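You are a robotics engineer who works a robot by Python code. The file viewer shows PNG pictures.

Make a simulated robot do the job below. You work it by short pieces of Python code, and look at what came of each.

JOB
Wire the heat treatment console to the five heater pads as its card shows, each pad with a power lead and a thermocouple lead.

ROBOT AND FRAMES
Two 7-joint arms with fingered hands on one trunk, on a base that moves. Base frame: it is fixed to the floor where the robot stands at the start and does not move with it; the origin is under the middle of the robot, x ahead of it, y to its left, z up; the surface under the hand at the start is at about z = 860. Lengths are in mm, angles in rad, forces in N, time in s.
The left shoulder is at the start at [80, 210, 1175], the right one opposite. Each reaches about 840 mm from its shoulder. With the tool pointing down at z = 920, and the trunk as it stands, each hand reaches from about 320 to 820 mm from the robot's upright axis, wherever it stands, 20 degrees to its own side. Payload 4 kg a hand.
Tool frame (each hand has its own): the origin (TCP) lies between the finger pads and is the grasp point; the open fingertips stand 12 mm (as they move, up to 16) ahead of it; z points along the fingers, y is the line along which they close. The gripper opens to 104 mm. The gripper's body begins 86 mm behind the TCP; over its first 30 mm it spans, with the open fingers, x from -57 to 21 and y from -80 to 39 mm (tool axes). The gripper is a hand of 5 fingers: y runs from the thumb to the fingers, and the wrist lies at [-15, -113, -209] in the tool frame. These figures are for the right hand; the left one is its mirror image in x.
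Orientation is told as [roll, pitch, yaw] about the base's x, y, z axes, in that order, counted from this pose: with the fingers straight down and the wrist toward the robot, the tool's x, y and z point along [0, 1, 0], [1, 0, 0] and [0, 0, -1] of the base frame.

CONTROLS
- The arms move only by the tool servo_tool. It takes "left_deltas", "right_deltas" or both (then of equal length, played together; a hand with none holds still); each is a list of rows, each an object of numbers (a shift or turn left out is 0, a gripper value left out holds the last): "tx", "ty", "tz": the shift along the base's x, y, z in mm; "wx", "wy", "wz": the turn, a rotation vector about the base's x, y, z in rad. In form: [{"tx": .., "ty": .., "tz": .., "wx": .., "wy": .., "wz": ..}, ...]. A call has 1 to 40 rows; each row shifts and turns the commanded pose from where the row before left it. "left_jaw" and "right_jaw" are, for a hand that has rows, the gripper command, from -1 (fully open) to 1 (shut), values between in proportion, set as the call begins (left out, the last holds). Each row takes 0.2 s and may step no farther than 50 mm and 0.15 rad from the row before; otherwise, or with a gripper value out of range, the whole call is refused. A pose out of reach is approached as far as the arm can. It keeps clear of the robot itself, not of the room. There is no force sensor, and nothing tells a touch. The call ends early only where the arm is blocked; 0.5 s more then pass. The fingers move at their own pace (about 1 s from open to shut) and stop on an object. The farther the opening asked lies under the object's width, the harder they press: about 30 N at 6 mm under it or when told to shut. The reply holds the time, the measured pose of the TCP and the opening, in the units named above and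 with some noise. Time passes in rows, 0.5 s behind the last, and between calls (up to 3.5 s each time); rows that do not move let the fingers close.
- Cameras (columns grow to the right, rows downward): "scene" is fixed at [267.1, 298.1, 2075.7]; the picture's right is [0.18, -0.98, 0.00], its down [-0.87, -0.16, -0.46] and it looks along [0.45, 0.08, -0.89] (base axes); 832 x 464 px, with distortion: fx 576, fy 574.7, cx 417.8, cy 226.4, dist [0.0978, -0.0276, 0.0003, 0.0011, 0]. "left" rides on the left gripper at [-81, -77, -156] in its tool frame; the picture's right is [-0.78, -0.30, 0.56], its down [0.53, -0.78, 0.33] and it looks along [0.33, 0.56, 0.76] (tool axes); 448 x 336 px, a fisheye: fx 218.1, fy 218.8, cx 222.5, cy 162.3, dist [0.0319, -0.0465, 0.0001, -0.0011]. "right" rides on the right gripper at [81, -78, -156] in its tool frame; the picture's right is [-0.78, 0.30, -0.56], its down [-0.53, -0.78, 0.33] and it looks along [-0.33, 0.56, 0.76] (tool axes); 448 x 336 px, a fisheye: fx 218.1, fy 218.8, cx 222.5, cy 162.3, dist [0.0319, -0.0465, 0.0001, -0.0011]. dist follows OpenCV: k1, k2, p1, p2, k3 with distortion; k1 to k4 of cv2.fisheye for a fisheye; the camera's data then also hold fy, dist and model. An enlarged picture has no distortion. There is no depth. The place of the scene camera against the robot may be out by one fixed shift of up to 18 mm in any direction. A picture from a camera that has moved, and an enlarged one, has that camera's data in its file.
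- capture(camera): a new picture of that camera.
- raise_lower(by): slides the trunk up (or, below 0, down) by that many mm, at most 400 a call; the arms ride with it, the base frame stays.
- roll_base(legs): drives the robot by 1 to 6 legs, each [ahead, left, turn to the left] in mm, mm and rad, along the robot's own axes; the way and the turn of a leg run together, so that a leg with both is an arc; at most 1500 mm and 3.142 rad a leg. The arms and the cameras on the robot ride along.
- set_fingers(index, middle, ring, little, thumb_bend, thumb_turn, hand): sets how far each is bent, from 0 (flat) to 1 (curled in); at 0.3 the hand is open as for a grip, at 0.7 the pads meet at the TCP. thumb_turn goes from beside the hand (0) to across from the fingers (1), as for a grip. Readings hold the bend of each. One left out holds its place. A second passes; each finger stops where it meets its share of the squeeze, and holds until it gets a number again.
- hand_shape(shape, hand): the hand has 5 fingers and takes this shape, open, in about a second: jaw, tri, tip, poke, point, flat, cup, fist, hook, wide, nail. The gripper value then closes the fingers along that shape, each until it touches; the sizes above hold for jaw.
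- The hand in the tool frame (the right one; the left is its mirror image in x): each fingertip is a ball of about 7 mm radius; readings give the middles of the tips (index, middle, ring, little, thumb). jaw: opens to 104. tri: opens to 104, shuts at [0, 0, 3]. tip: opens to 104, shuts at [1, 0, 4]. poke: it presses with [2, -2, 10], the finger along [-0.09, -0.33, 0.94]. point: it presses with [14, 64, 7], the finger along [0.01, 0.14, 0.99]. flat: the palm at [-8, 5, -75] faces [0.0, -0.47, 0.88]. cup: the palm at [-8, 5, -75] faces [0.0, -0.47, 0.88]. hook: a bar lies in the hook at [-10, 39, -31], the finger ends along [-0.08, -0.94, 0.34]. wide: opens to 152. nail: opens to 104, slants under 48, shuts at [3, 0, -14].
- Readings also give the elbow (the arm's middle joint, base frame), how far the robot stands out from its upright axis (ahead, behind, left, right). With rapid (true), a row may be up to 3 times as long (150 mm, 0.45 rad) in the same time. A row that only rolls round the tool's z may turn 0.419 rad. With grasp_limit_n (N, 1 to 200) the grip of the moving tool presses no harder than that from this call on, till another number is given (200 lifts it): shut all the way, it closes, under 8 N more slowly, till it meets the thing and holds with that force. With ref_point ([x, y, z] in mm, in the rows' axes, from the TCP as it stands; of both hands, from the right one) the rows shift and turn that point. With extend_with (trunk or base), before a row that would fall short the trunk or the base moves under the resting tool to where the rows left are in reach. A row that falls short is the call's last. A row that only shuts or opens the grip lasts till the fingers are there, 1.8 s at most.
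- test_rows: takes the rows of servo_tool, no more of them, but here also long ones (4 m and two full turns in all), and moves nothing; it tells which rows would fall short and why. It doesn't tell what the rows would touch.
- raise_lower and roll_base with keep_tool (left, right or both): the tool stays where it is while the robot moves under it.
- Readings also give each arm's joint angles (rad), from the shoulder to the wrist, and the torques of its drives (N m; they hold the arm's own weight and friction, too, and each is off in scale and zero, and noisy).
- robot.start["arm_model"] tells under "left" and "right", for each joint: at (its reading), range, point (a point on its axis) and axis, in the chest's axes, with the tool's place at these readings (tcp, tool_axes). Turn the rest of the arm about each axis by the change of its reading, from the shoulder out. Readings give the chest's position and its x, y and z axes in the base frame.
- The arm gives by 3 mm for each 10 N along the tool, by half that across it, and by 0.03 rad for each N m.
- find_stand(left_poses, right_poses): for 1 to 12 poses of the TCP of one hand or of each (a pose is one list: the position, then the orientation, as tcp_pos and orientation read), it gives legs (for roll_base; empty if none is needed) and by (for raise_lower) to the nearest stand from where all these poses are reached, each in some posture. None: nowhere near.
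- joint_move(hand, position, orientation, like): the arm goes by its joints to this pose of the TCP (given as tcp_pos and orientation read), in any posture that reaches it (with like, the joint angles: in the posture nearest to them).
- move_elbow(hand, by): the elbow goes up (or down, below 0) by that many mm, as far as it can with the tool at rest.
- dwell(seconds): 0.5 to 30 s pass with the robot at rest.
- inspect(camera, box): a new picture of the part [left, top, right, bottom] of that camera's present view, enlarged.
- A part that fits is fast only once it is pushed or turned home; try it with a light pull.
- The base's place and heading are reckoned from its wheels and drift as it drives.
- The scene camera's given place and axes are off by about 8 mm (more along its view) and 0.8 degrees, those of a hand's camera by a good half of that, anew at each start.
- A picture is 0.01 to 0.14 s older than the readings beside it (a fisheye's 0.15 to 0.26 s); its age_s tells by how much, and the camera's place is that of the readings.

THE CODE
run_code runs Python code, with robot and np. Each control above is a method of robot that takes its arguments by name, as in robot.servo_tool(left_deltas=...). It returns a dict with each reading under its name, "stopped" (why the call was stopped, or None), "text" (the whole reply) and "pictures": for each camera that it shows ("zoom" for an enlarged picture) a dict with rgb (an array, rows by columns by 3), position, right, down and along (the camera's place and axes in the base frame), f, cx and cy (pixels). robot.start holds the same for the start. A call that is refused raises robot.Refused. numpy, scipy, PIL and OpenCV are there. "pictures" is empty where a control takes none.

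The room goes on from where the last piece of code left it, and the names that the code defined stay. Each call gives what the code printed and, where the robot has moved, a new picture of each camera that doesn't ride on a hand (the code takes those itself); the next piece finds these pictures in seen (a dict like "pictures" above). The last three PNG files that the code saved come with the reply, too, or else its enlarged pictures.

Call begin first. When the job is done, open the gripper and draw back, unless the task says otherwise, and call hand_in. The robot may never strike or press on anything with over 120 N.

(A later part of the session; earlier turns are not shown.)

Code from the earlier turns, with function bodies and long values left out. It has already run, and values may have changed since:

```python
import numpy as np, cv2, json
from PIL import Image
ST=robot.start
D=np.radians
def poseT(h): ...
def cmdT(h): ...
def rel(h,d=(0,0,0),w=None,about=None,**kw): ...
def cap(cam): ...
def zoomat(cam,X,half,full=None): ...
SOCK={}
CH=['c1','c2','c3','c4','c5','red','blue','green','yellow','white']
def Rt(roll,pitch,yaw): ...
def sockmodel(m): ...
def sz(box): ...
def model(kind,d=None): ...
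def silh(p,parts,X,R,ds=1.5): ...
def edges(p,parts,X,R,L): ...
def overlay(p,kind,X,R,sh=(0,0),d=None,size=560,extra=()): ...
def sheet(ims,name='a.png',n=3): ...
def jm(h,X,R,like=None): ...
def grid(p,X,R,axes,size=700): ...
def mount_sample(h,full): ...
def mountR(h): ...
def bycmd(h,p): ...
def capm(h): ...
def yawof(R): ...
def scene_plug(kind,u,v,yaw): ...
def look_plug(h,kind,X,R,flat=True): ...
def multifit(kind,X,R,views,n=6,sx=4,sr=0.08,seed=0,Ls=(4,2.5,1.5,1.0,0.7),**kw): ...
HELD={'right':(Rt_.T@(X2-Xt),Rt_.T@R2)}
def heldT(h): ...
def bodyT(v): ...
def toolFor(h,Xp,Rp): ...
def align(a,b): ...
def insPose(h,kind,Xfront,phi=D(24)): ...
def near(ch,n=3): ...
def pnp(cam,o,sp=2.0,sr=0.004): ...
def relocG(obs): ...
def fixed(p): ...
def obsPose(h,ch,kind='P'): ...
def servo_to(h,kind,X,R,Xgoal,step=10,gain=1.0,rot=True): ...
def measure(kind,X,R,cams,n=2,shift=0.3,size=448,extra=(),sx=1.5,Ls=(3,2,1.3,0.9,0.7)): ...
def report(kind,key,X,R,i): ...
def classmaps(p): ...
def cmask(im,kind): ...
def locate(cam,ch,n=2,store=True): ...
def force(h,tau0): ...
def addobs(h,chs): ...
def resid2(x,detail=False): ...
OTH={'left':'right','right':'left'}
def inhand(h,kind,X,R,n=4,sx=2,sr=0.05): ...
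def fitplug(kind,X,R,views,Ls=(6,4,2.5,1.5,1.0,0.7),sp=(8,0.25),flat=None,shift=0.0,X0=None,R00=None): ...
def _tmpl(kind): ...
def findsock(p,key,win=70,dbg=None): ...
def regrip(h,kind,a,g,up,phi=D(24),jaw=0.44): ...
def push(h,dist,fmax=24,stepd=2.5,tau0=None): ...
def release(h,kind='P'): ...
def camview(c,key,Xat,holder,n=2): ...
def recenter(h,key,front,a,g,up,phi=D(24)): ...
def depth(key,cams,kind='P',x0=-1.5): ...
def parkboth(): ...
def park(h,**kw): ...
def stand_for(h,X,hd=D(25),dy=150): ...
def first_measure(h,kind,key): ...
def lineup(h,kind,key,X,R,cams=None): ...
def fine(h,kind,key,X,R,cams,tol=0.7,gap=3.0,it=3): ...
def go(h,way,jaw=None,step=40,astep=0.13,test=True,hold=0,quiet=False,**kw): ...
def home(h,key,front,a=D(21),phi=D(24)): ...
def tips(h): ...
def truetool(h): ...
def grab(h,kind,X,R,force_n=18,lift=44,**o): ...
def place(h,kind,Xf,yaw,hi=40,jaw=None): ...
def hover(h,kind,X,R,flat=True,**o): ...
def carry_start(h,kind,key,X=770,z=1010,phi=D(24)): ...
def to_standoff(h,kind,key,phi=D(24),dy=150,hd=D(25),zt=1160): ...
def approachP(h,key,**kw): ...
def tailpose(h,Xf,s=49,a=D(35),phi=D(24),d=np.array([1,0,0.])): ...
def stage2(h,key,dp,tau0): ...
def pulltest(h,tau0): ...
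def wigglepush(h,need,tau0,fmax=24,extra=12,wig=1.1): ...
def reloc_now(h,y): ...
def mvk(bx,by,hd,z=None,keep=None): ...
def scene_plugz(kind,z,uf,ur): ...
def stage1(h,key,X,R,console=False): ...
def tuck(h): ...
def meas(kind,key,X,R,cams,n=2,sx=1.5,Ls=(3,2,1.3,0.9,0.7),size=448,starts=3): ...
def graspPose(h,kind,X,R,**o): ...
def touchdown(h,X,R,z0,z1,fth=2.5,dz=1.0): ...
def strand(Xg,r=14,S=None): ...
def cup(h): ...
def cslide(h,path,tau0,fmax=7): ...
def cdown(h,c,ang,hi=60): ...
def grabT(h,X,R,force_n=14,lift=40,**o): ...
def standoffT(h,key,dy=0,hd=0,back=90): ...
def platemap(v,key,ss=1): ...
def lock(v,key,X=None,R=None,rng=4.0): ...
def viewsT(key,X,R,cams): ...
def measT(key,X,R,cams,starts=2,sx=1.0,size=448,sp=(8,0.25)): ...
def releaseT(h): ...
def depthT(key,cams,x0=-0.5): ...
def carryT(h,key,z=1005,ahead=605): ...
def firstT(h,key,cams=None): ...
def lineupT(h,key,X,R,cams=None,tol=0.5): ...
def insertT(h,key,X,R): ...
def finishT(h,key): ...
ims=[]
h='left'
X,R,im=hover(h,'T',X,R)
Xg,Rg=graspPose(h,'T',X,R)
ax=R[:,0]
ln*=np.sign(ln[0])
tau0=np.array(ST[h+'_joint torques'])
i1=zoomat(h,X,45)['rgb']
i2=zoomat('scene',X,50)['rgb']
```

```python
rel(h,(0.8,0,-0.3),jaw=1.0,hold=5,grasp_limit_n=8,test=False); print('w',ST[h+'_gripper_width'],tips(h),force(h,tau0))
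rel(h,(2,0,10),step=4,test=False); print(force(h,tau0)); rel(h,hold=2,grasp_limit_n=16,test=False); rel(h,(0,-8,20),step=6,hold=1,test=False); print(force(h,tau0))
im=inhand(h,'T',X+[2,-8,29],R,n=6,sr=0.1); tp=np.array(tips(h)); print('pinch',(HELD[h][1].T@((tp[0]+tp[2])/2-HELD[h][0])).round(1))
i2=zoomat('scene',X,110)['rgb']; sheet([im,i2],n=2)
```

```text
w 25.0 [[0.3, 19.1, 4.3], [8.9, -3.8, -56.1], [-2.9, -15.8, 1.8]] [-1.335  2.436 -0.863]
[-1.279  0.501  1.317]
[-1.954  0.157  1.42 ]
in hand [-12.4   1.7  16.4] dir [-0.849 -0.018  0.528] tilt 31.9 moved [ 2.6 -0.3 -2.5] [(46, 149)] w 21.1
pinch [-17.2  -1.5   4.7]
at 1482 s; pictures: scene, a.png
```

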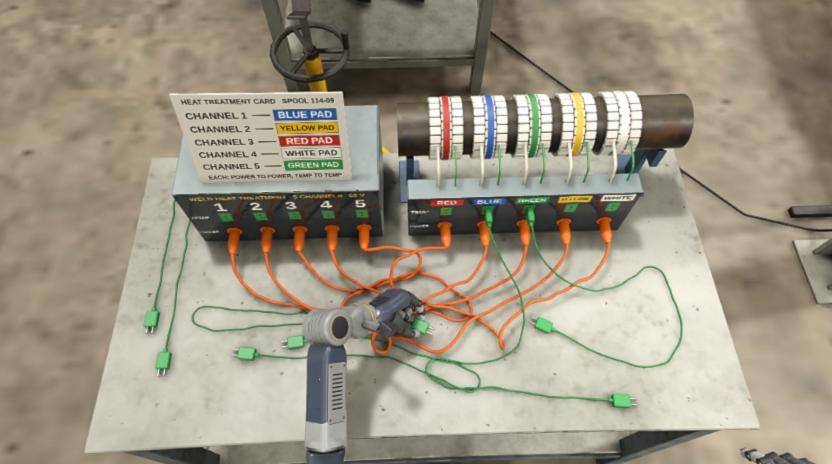

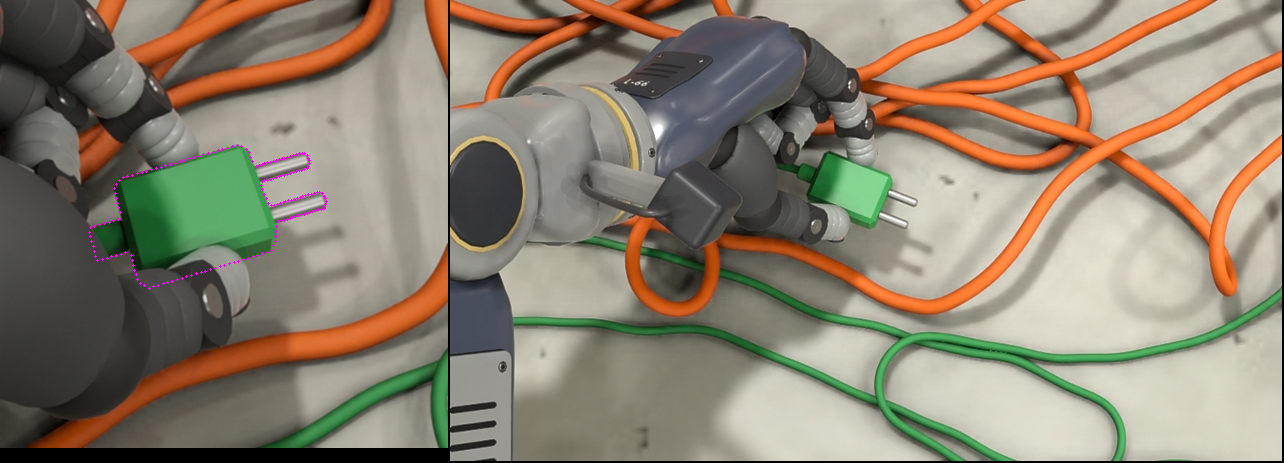

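```python
def pullto(h,pts,fmax=5.5,seg=40):
    tau0=np.array(ST[h+'_joint torques']); log=[]
    for p in pts:
        X0=cmdT(h)[0]; d=np.array(p,float)-X0; n=int(np.ceil(np.linalg.norm(d)/seg))
        for k in range(n):
            t0=np.array(ST[h+'_joint torques']); go(h,[(X0+d*(k+1)/n,None)],step=12); F=force(h,t0); log.append(F.round(0).tolist())
            if np.linalg.norm(F)>fmax and k: print('resists',log); return False
    print('pulled',log); return True
pullto(h,[[690,130,935],[690,10,965]])
im=inhand(h,'T',*heldT(h),n=3); ZS=sz([180,260,560,400]); sheet([im,ZS['rgb']],n=2)
```

```text
pulled [[3.0, -1.0, -1.0], [-1.0, 1.0, 1.0], [2.0, -1.0, -1.0], [-2.0, 1.0, 1.0], [0.0, -0.0, -0.0], [1.0, -1.0, -0.0], [1.0, -1.0, 0.0]]
in hand [-12.1   2.   17. ] dir [-0.846 -0.008  0.533] tilt 32.2 moved [ 0.2 -0.2 -0.7] [(98, 148)] w 21.1
at 1490 s; pictures: scene, a.png
```

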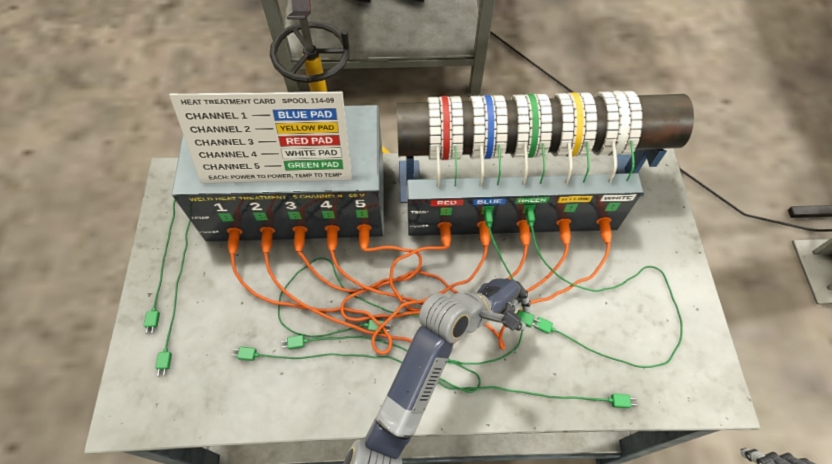

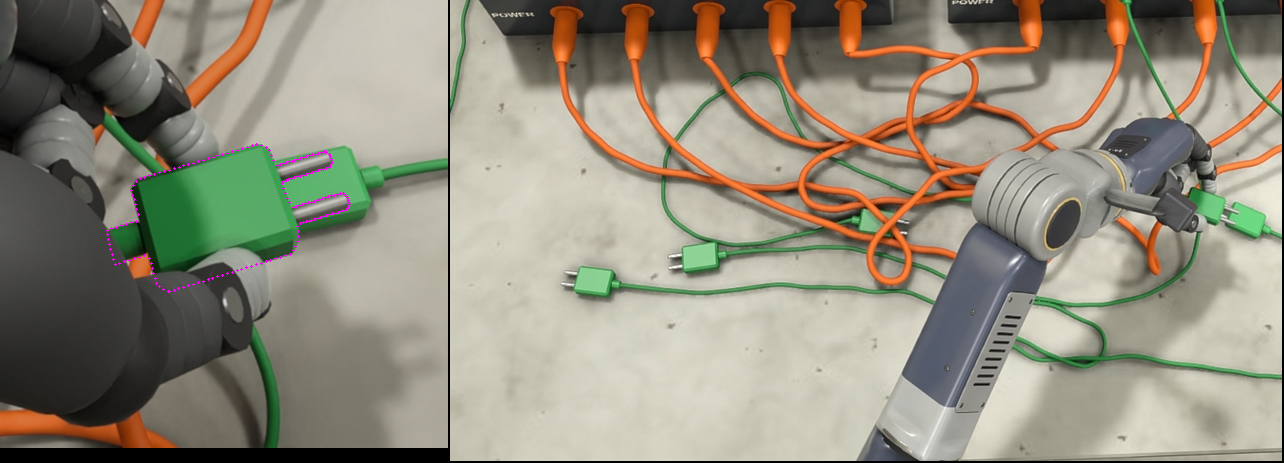

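```python
key=('red','T'); carryT(h,key); standoffT(h,key); X,R,ims0=firstT(h,key); X,R,ims=lineupT(h,key,X,R); sheet(ims0+ims)
```

```text
stand [ 161.659  147.024    0.002 1161.8  ]
q [-0.155  0.794  0.171  1.278  0.661 -1.492  2.29 ]
reloc [-0.    -0.786 -0.401] [2, 2] cost 0.1
in hand [-12.1   1.6  17.2] dir [-0.834 -0.03   0.551] tilt 33.4 moved [ 0.1 -0.2  0.5] [(79, 148)] w 21.8
tip-socket [-76.04   1.42  14.17] front [-90.04   1.78  13.87] yaw/pitch [-1.5  1.2] roll 2.1 [(76, 147), (72, 139), (45, 83)] sd [0.24 0.25 0.32] sh 0.47
   sig [('left', 0.5), ('right', 0.5), ('scene', 0.25)]
pinch in plug frame [-16.6   0.2   3.7]
tip-socket [-28.73   0.41   1.34] front [-42.73   0.37   1.27] yaw/pitch [0.2 0.3] roll 0.1 [(82, 147), (69, 123), (57, 94)] sd [0.25 0.23 0.31] sh 0.39
   sig [('left', 0.5), ('right', 0.5), ('scene', 0.25)]
F [-1.294  0.69   1.318]
camera at full depth X 898 z 1054
tip-socket [-4.82  0.1  -0.92] front [-18.82   0.06  -0.61] yaw/pitch [ 0.1 -1.3] roll 0.4 [(63, 147), (55, 119), (43, 93)] sd [0.12 0.16 0.12] sh 0.2
   lock [('left', 0.15, ([0.1, 0.7], 0.12)), ('right', 0.15, ([0.6, 0.4], 0.09)), ('scene', 0.15, ([1.0, 0.5], 0.12))] sh [[-0.1, -0.1], [-0.0, -0.1], [0.0, -0.2]]
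F [-1.469  0.617  2.107]
tip-socket [-2.48  0.93  0.1 ] front [-16.48   0.85   0.06] yaw/pitch [0.3 0.1] roll -0.3 [(67, 147), (47, 117), (45, 93)] sd [0.12 0.15 0.13] sh 0.09
   lock [('left', 0.15, ([-0.5, 0.8], 0.11)), ('right', 0.15, ([0.6, 0.8], 0.09)), ('scene', 0.15, ([1.3, 0.5], 0.13))] sh [[0.0, -0.0], [-0.1, -0.1], [0.1, -0.1]]
tip-socket [-3.23 -0.72  0.12] front [-17.23  -0.82   0.1 ] yaw/pitch [0.4 0.1] roll -0.5 [(70, 147), (36, 118), (47, 93)] sd [0.12 0.16 0.12] sh 0.16
   lock [('left', 0.15, ([-0.1, 0.6], 0.12)), ('right', 0.15, ([0.8, 0.7], 0.08)), ('scene', 0.15, ([0.6, 0.2], 0.12))] sh [[0.0, -0.1], [-0.1, -0.2], [0.1, -0.1]]
tip-socket [-1.74  0.63  0.61] front [-15.74   0.54   0.58] yaw/pitch [0.4 0.1] roll -0.3 [(67, 147), (47, 117), (42, 93)] sd [0.12 0.16 0.13] sh 0.13
   lock [('left', 0.15, ([-0.5, 0.3], 0.11)), ('right', 0.15, ([0.5, 0.9], 0.08)), ('scene', 0.15, ([1.0, 0.4], 0.12))] sh [[0.1, -0.0], [-0.1, -0.1], [0.1, -0.0]]
at 1507 s; pictures: scene, a.png
```

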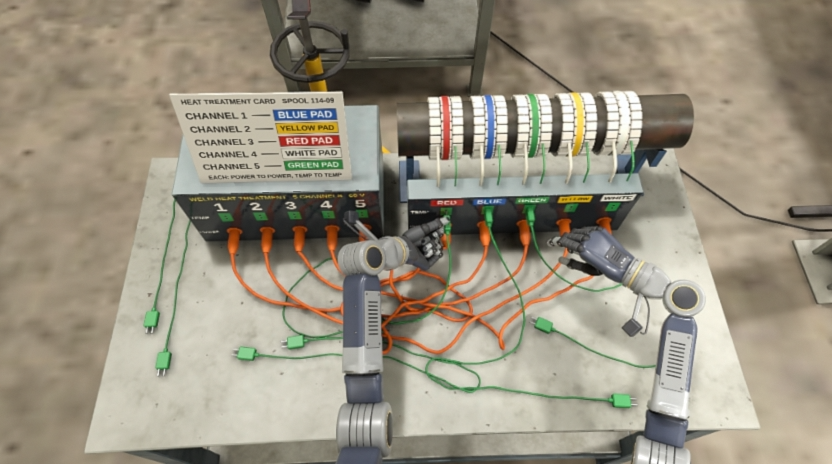

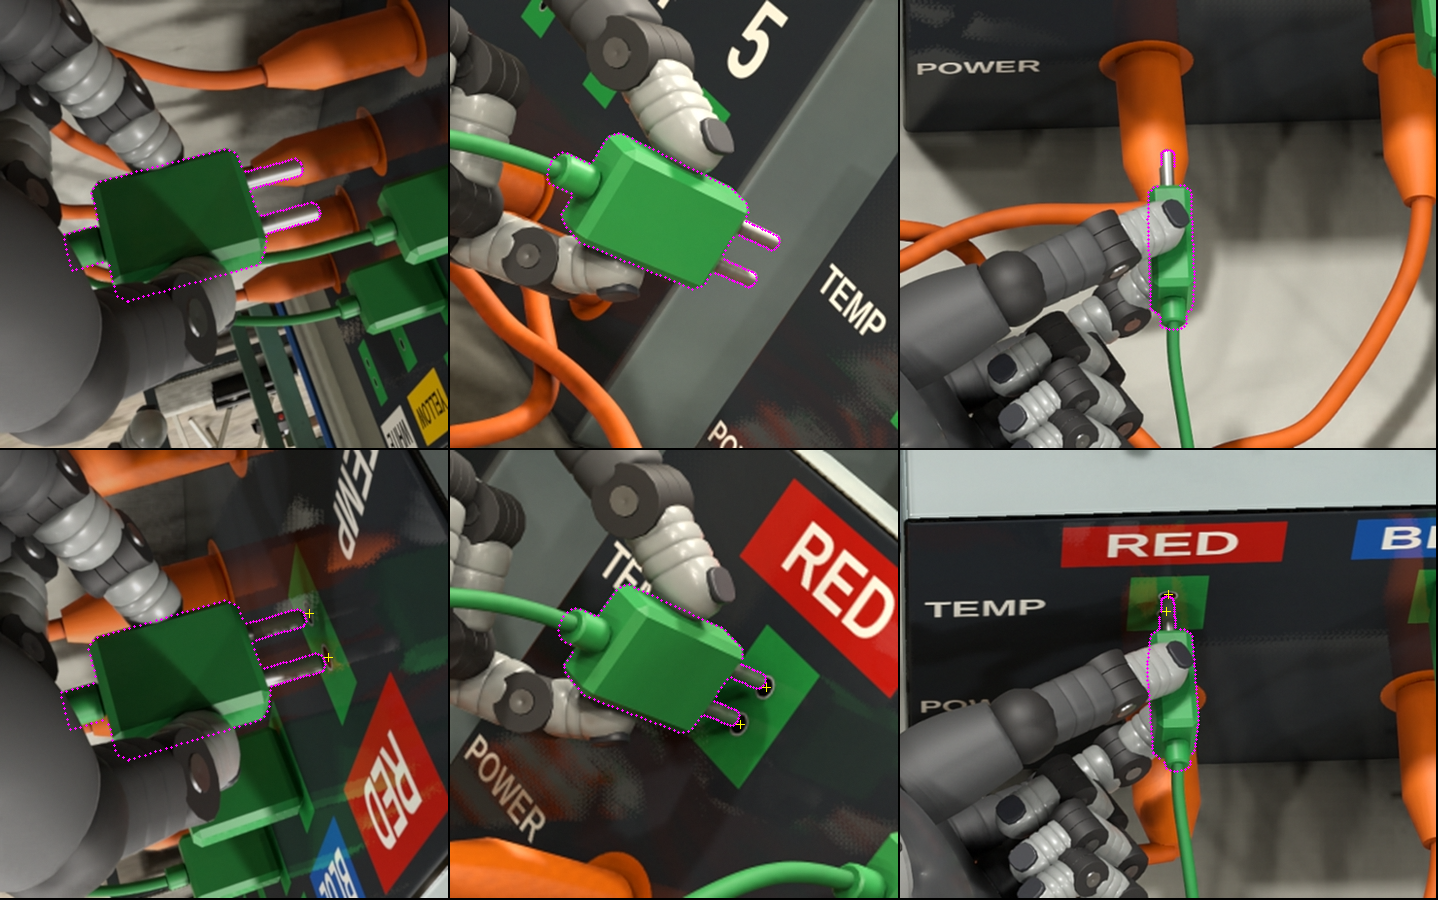

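```python
def lineupT(h,key,X,R,cams=None,tol=0.6):
    cams=cams or [h,OTH[h],'scene']; tau0=np.array(ST[h+'_joint torques'])
    X,R=servo_to(h,'T',X,R,SOCK[key]+[-14-30,0,1.5],step=12); X,R,ims=meas('T',key,X,R,cams,n=3); print('F',force(h,tau0))
    c=cap(h)['position']; cx=c[0]+SOCK[key][0]-X[0]; print('camera at full depth X %.0f z %.0f'%(cx,c[2]))
    if cx>912: raise RuntimeError('camera too near the panel')
    X,R=servo_to(h,'T',X,R,SOCK[key]+[-14-5,0,0.4],step=8); X,R,ims=measT(key,X,R,cams); print('F',force(h,tau0))
    for k in range(3):
        e=(X+R[:,0]*14-SOCK[key]); ang=np.degrees(max(np.hypot(R[1,0],R[2,0]),abs(R[1,1])))
        if np.linalg.norm(e[1:])<tol and ang<1.6: break
        X,R=servo_to(h,'T',X,R,SOCK[key]+[-14+min(e[0]+0.7,-2),e[1]*0.4,e[2]*0.4] if ang>1.0 else X+[min(0.7,-2-e[0]),-e[1]*0.6,-e[2]*0.6],step=3,rot=ang>1.0); X,R,ims=measT(key,X,R,cams)
    return X,R,ims
dp,ims=insertT(h,key,X,R); ims2=finishT(h,key); sheet(ims+ims2)
```

```text
push 2.0:1.1/-0N 4.0:2.0/-0N 6.0:4.7/-0N 7.7:4.8/5N F [ 4.7 -1.3  0.2] w 21.8
tip-socket [ 4.15 -0.09  0.07] front [-9.84  0.12 -0.38] yaw/pitch [-0.8  1.8] roll -0.1 [(45, 147), (46, 117), (39, 93)] sd [0.16 0.18 0.18] sh 0.12
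   lock [('left', 0.3, ([0.2, 0.8], 0.17)), ('right', 0.15, ([1.0, 0.8], 0.07)), ('scene', 0.15, ([1.3, 0.1], 0.12))] sh [[0.0, -0.1], [-0.1, -0.1], [0.0, -0.1]]
push 2.0:2.4/5N 4.0:4.3/6N 6.0:5.6/9N F [ 9.3 -1.1 -0.2] w 19.1
tip-socket [ 7.57 -0.04 -0.19] front [-6.42  0.19 -0.58] yaw/pitch [-1.   1.6] roll 0.3 [(37, 117), (33, 93)] sd [0.26 0.3  0.26] sh 0.41
   lock [('right', 0.15, ([1.2, 0.4], 0.07)), ('scene', 0.3, ([0.2, -0.3], 0.13))] sh [[-0.1, -0.0], [0.1, -0.4]]
push 1.5:0.4/12N 3.0:0.8/12N 4.5:1.6/15N 6.0:4.5/12N 7.5:4.7/13N 9.0:6.6/15N 10.5:6.9/20N F [19.9 -3.1 -2.2] w 18.5
[[0.0, 18.2, 3.8], [7.3, -1.4, -58.6], [1.2, -14.4, 2.1]]
tip-socket [13.69  0.37 -0.63] front [-0.31  0.38 -0.43] yaw/pitch [-0.1 -0.8] roll -0.4 [(40, 120), (33, 94)] sd [0.26 0.33 0.24] sh 0.17
   lock [('right', 0.15, ([1.3, 0.9], 0.1)), ('scene', 0.3, ([0.8, -0.7], 0.16))] sh [[-0.0, -0.0], [0.0, -0.2]]
pull 5.0/7N 9.5/-7N
tip-socket [13.51 -0.07  0.  ] front [-0.49 -0.01  0.13] yaw/pitch [-0.2 -0.5] roll -0.3 [(60, 138), (39, 123), (40, 93)] sd [0.13 0.18 0.15] sh 0.14
   lock [('left', 0.15, ([-0.5, 1.4], 0.12)), ('right', 0.15, ([0.9, -0.2], 0.09)), ('scene', 0.15, ([1.2, 0.5], 0.09))] sh [[0.0, -0.1], [-0.1, -0.0], [0.0, -0.1]]
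at 1525 s; pictures: scene, a.png
```

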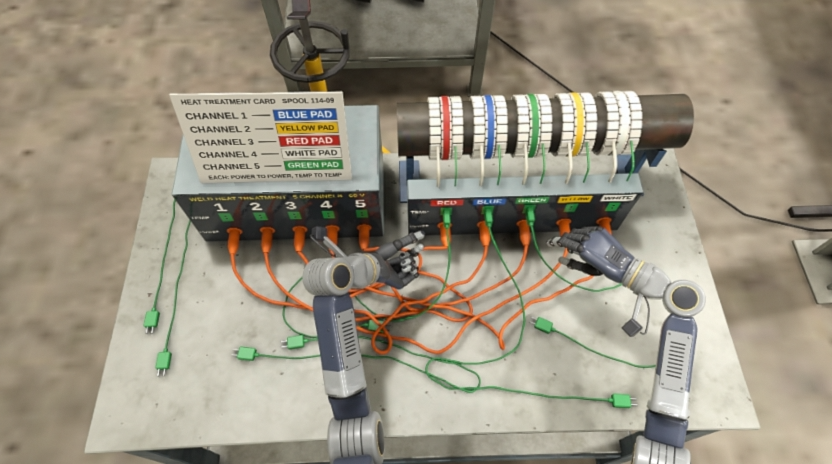

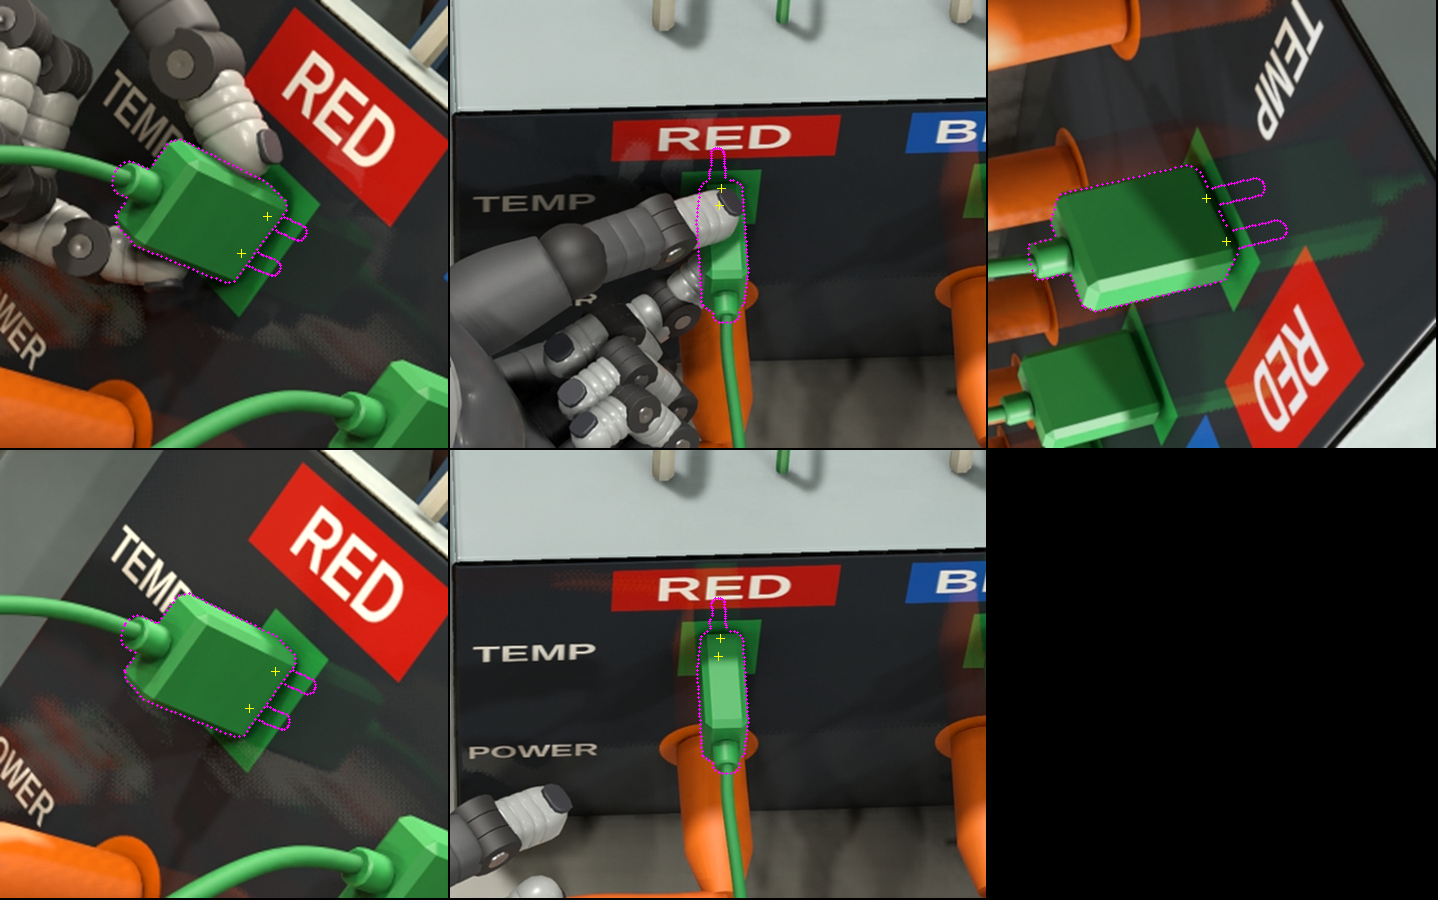

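```python
tuck('left'); tuck('right')
ZS=sz([220,245,460,385]); Image.fromarray(ZS['rgb']).save('a.png'); Z2=sz([400,310,560,410]); Image.fromarray(Z2['rgb']).save('b.png')
```

```text
at 1535 s; pictures: scene, a.png, b.png
```

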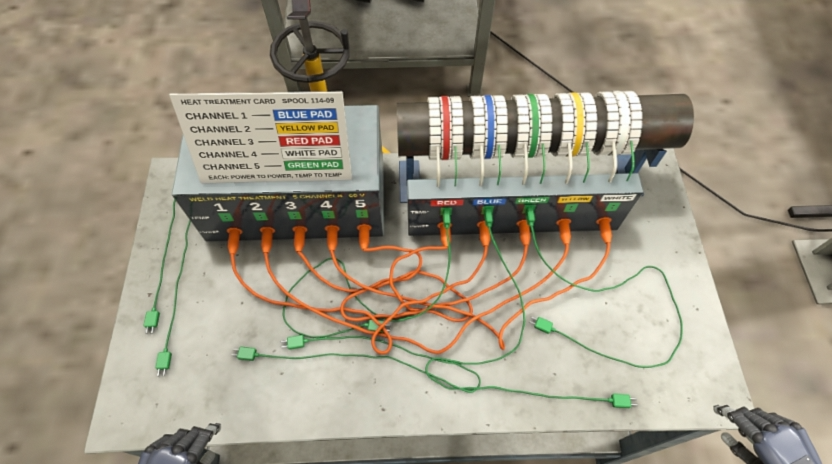

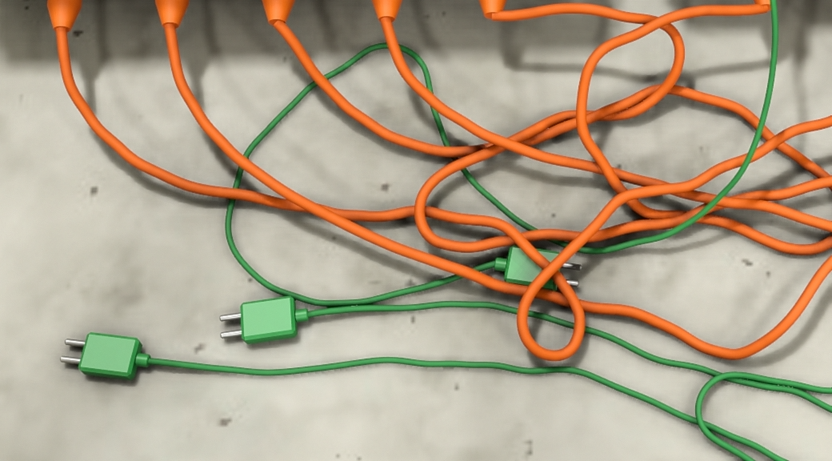

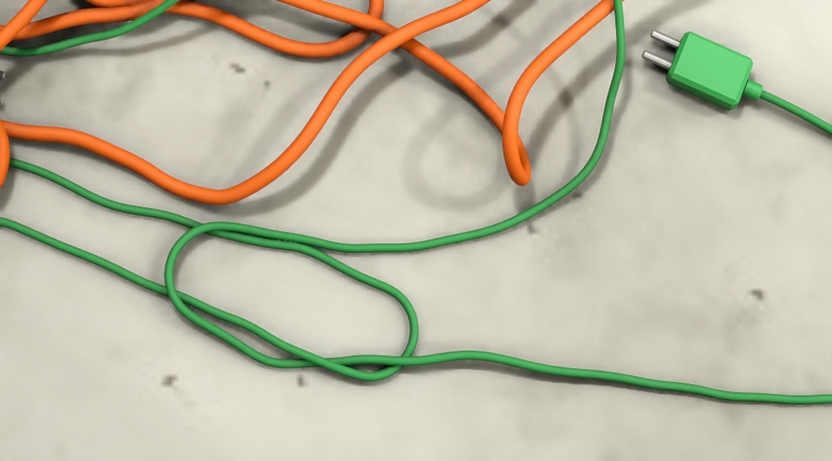

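```python
X,R,im0=scene_plugz('T',ZS,(242,321),(296,315))
mvk(110,470,0,1160); h='right'
go(h,[([760,400,1020],Rt(0,-0.7,0.3))],hold=2); reloc_now(h,480)
X,R,im=hover(h,'T',X,R); sheet([im0,im])
```

```text
scene plug [684.399 493.762 867.097] 96.52278050103551 [(74, 146)]
stand [ 113.466  464.746    0.006 1162.6  ]
reloc [ 0.001  1.334 -3.13 ] [8] cost 0.4
hover [-1.195  2.437  0.163] 0.2 [(47, 149)]
hover2 [-0.401 -1.207  0.098] [(55, 149)] at [682.803 494.991 867.357] [-0.117  0.993 -0.002]
at 1547 s; pictures: scene, a.png
```

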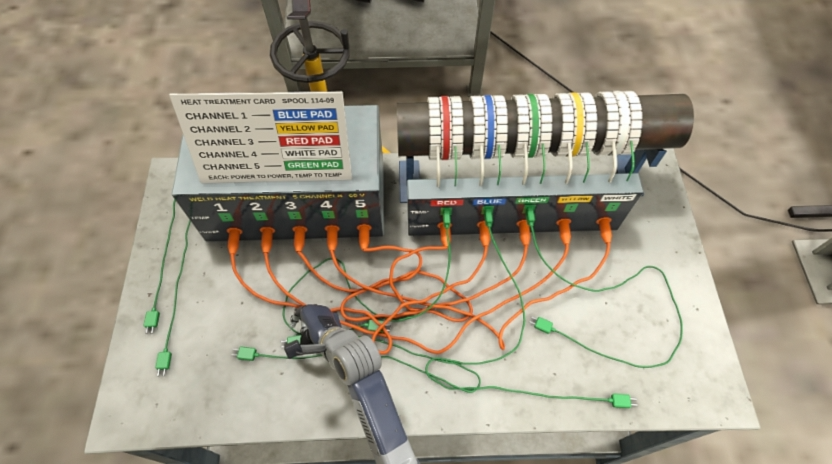

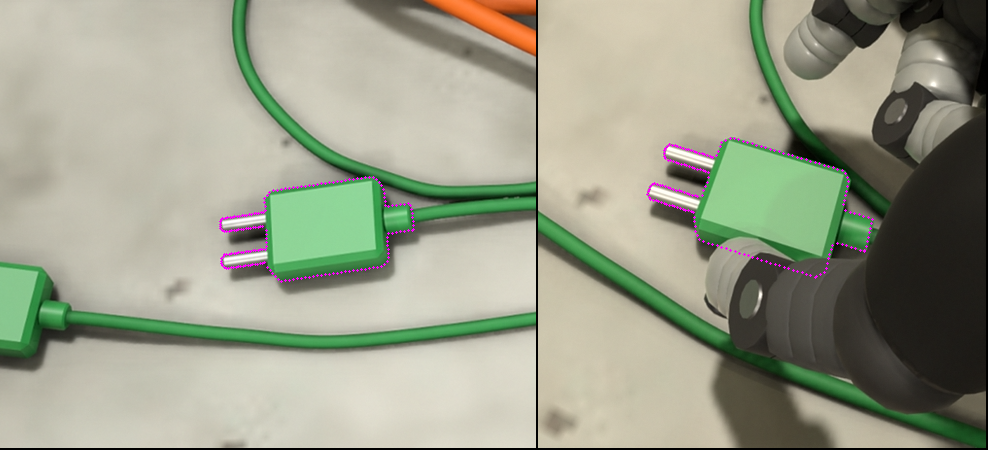

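```python
def grabT(h,X,R,force_n=15,lift=40,slide=0,jaw0=None,**o):
    Xg,Rg=graspPose(h,'T',X,R,**o); Xg=Xg+Rg@[0,0.8,0]; s=R[:,0]*slide
    go(h,[(Xg+s+[0,0,18],Rg)],step=10,jaw=jaw0,hold=1); go(h,[(Xg+s+[0,0,4],Rg)],step=4,hold=1); tau0=np.array(ST[h+'_joint torques'])
    go(h,[(Xg+s,Rg)],step=2,hold=1,test=False); F=force(h,tau0); print('down',poseT(h)[0]-Xg-s,F)
    if F[2]<-2.5: rel(h,(0,0,min(2.0,(-F[2]-1.5)/3)),step=2,test=False)
    if slide: rel(h,-s,step=5,test=False); print('slid',force(h,tau0))
    rel(h,jaw=1.0,hold=5,grasp_limit_n=8,test=False); print('w',ST[h+'_gripper_width'],tips(h),force(h,tau0))
    rel(h,(0,0,10),step=5,test=False); rel(h,hold=2,grasp_limit_n=force_n,test=False); rel(h,(0,0,lift),step=20,hold=2)
    print('tips',tips(h))
    im=inhand(h,'T',X+[0,0,lift+10],R,n=6,sr=0.1); tp=np.array(tips(h)); c=(tp[0]+tp[2])/2
    print('pinch centre in plug frame',(HELD[h][1].T@(c-HELD[h][0])).round(1),'roll',np.degrees(HELD[h][1][1,2]).round(1)); return im
im=grabT(h,X,R,lift=8,slide=26,jaw0=0.36); z2=zoomat('scene',X+[0,-60,20],130); sheet([im,z2['rgb']],n=2)
```

```text
down [ 2.663 -1.733  0.554] [ 2.764  3.483 -5.146]
slid [-1.971 -2.341 -2.654]
w 23.8 [[-0.6, 17.6, 3.1], [-9.3, -2.4, -59.2], [1.9, -16.5, 2.9]] [ 1.805  1.204 -4.009]
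tips [[-0.3, 18.0, 3.0], [-8.3, -3.6, -58.5], [0.2, -16.1, 2.1]]
in hand [ 7.4  1.5 10.5] dir [0.836 0.01  0.549] tilt 33.3 moved [ 3.2 -7.6  0.5] [(43, 146)] w 25.3
pinch centre in plug frame [-10.6   0.4   2.5] roll 0.5
at 1556 s; pictures: scene, a.png
```

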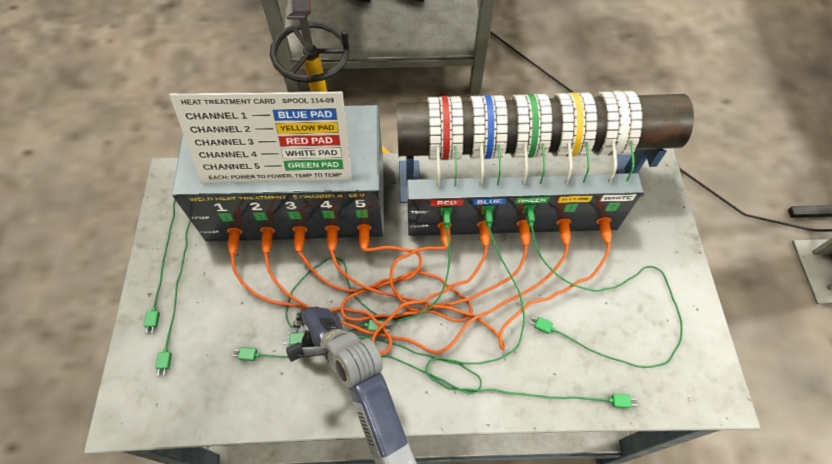

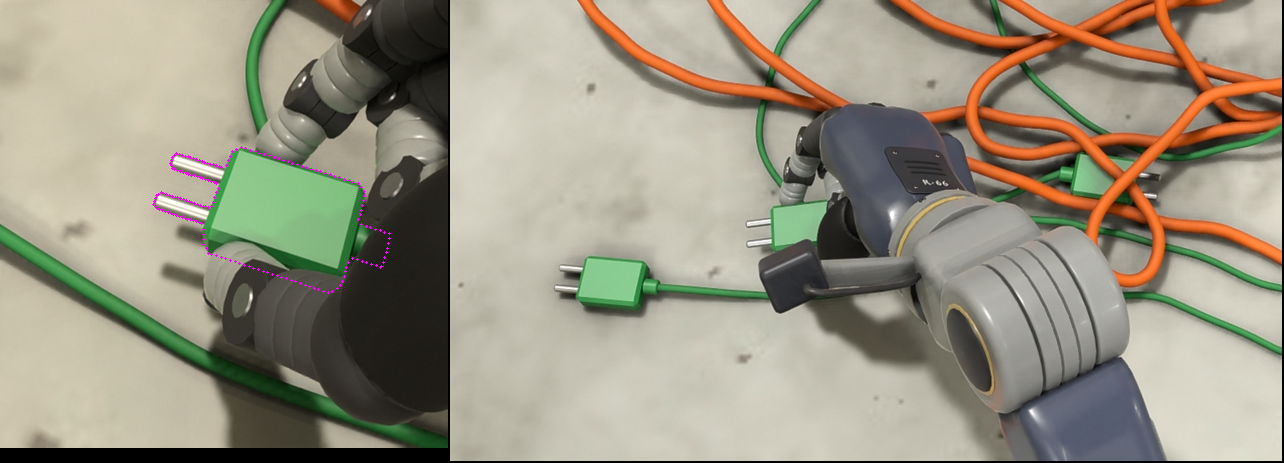

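```python
Xc,Rc=cmdT(h); go(h,[(Xc+[-70,-3,0],None)],step=12); mvk(60,470,0,1160,keep='right')
X,R,im=place(h,'T',[590,478],D(88),hi=20,jaw=0.2)
X,R,im1=hover(h,'T',X,R); im2=grabT(h,X,R,lift=30); sheet([im,im1,im2])
```

```text
stand [  63.052  470.375    0.004 1163.5  ]
placed -1.5 [-0.37  -1.084 -2.689]
lies at [586.722 484.195 867.285] 106.53494377839658 [(49, 151)]
hover [ 0.031  0.123 -0.103] -1.4 [(54, 149)]
hover2 [-0.462 -0.854  0.09 ] [(62, 149)] at [586.292 483.464 867.273] [-0.263  0.965 -0.002]
down [0.111 0.646 1.289] [ 0.039  0.868 -0.806]
w 21.5 [[1.1, 15.9, 4.3], [-8.3, -4.3, -50.0], [1.2, -19.0, 2.9]] [ 1.214  1.304 -2.467]
tips [[-0.1, 16.9, 3.9], [-8.0, -3.2, -58.5], [1.1, -18.4, 2.8]]
in hand [14.8 -0.8 17.5] dir [ 0.815 -0.04   0.578] tilt 35.3 moved [-0.5  2.  -2.2] [(62, 148)] w 19.5
pinch centre in plug frame [-19.8   0.9   3.2] roll 1.5
at 1577 s; pictures: scene, a.png
```

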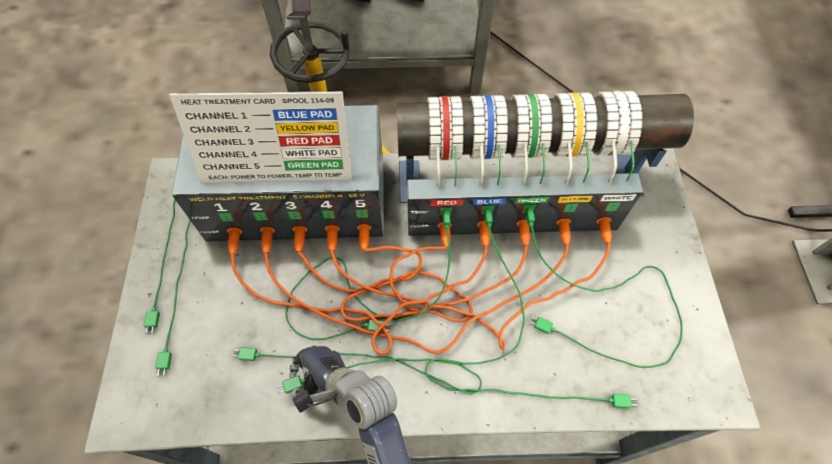

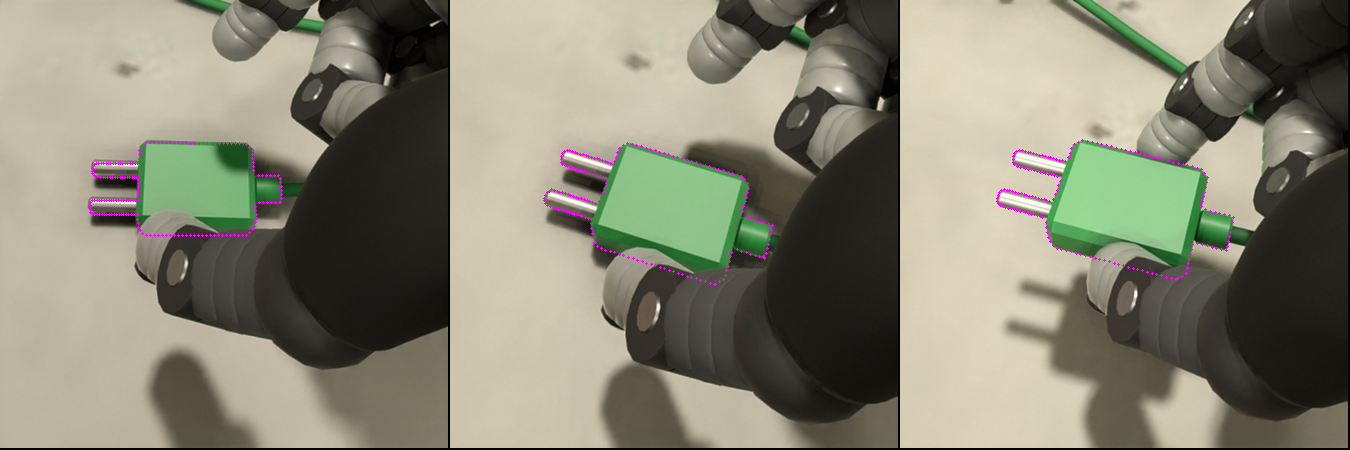

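```python
key=('c4','T'); carryT(h,key); standoffT(h,key); X,R,ims0=firstT(h,key); X,R,ims=lineupT(h,key,X,R); sheet(ims0+ims)
```

```text
stand [ 158.321  405.235    0.007 1162.6  ]
q [-0.126  0.822  0.065  1.278  0.604 -1.478  2.409]
reloc [-0.001 -1.872  1.706] [6, 6] cost 4.2
in hand [14.1 -0.5 18.9] dir [ 0.794 -0.05   0.606] tilt 37.3 moved [ 0.2  1.6 -0.3] [(72, 145)] w 17.2
tip-socket [-72.47  -0.39  13.43] front [-86.46  -1.04  13.3 ] yaw/pitch [2.6 0.5] roll 0.9 [(67, 145), (87, 140), (45, 96)] sd [0.16 0.2  0.18] sh 0.31
   sig [('right', 0.25), ('left', 0.25), ('scene', 0.25)]
pinch in plug frame [-21.9  -0.7   2.5]
tip-socket [-30.04  -0.35   1.14] front [-44.04  -0.36   1.14] yaw/pitch [0. 0.] roll 0.2 [(71, 145), (81, 123), (58, 94)] sd [0.2  0.21 0.22] sh 0.18
   sig [('right', 0.5), ('left', 0.25), ('scene', 0.25)]
F [-2.458 -0.747  2.036]
camera at full depth X 887 z 1056
tip-socket [-5.92  0.46 -0.31] front [-19.92   0.39  -0.29] yaw/pitch [ 0.3 -0.1] roll -0.3 [(56, 145), (56, 116), (52, 94)] sd [0.12 0.14 0.12] sh 0.13
   lock [('right', 0.15, ([-0.5, -0.3], 0.09)), ('left', 0.15, ([-0.2, 0.9], 0.06)), ('scene', 0.15, ([-0.8, -0.3], 0.09))] sh [[0.1, -0.0], [-0.1, -0.0], [0.1, 0.0]]
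F [0.861 0.323 2.697]
at 1595 s; pictures: scene, a.png
```

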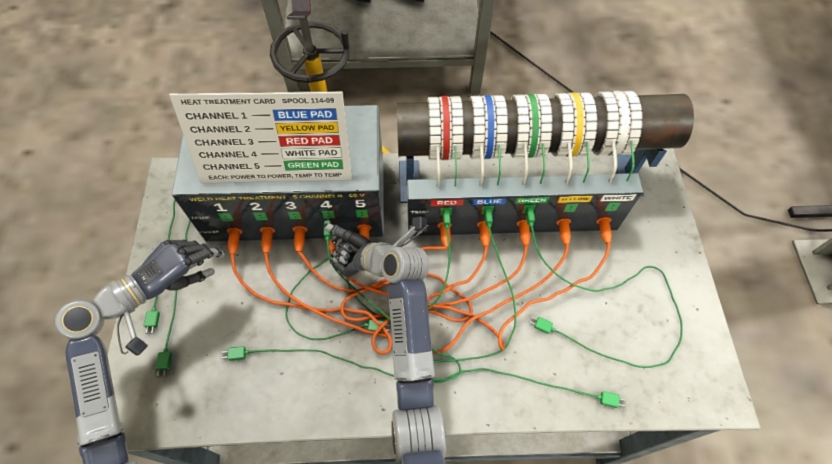

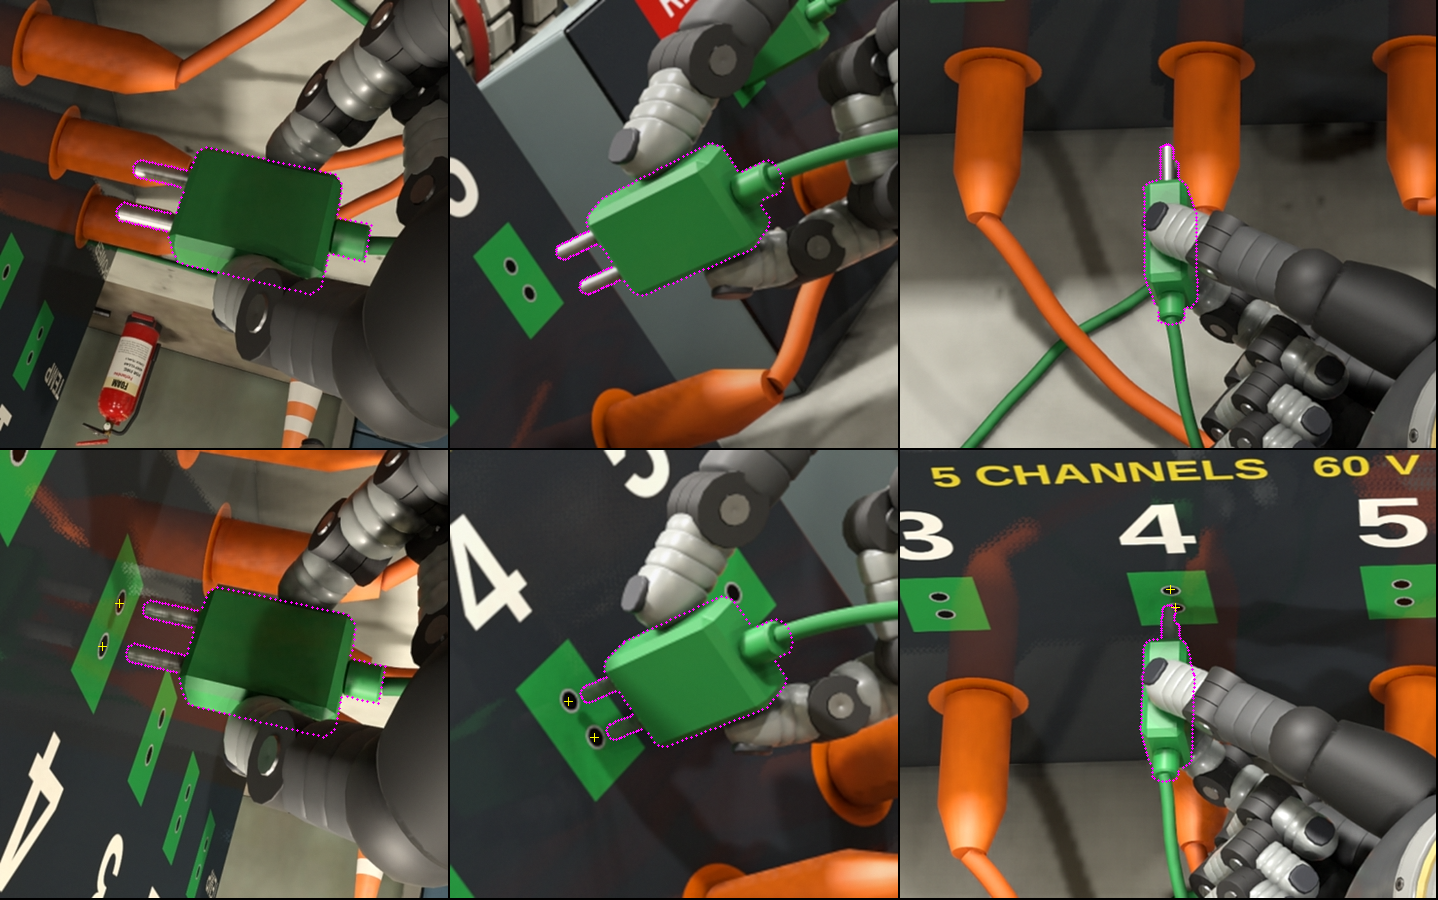

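```python
dp,ims=insertT(h,key,X,R); ims2=finishT(h,key); sheet(ims+ims2,'b.png'); tuck('left'); tuck('right')
ZS=sz([200,235,560,420]); Image.fromarray(ZS['rgb']).save('a.png')
```

```text
push 2.0:2.2/1N 4.0:4.3/2N 6.0:5.5/-1N 8.0:8.3/3N 10.0:9.5/3N 11.9:11.3/4N F [4.3 1.6 0.8] w 16.7
tip-socket [ 4.19 -0.18  0.13] front [-9.8  -0.05  0.07] yaw/pitch [-0.5  0.2] roll 0.7 [(46, 147), (33, 121), (37, 93)] sd [0.12 0.19 0.16] sh 0.06
   lock [('right', 0.15, ([-1.2, -0.9], 0.12)), ('left', 0.15, ([-0.7, 1.5], 0.06)), ('scene', 0.15, ([-0.4, -0.8], 0.08))] sh [[0.0, 0.0], [-0.0, -0.0], [0.1, -0.0]]
push 2.0:1.2/7N 4.0:3.0/5N 6.0:5.6/7N 8.0:4.2/11N F [11.   3.1  0.9] w 15.3
tip-socket [ 8.55 -0.31  0.17] front [-5.44 -0.   -0.23] yaw/pitch [-1.2  1.6] roll 0.5 [(41, 121), (35, 95)] sd [0.18 0.18 0.22] sh 0.03
   lock [('left', 0.15, ([-0.4, 0.2], 0.07)), ('scene', 0.15, ([-0.2, -0.2], 0.08))] sh [[0.0, 0.0], [-0.0, -0.0]]
push 1.5:0.3/9N 3.0:1.2/11N 4.5:3.6/9N 6.0:5.5/10N 7.5:6.0/13N 9.0:7.1/16N 10.5:7.4/17N 11.4:8.5/18N F [18.3  4.9 -0.4] w 15.1
[[-0.6, 18.0, 4.8], [-8.8, -2.3, -57.9], [-5.0, -15.1, 1.6]]
tip-socket [14.03 -0.37  0.18] front [ 0.03 -0.28  0.03] yaw/pitch [-0.4  0.6] roll 0.8 [(47, 121), (33, 93)] sd [0.25 0.25 0.24] sh 0.15
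   lock [('left', 0.15, ([-0.4, 1.2], 0.07)), ('scene', 0.3, ([-0.5, -0.7], 0.13))] sh [[-0.0, -0.0], [0.1, 0.2]]
pull 5.0/9N 10.0/-1N 11.4/-3N 12.6/-7N
tip-socket [13.56 -0.14  0.27] front [-0.44 -0.09  0.38] yaw/pitch [-0.2 -0.5] roll -0.0 [(58, 137), (55, 120), (43, 93)] sd [0.13 0.15 0.14] sh 0.11
   lock [('right', 0.15, ([-0.3, -0.1], 0.1)), ('left', 0.15, ([-0.1, 0.2], 0.05)), ('scene', 0.15, ([-0.3, 0.2], 0.07))] sh [[0.1, 0.0], [-0.0, 0.1], [0.1, -0.1]]
at 1625 s; pictures: scene, b.png, a.png
```

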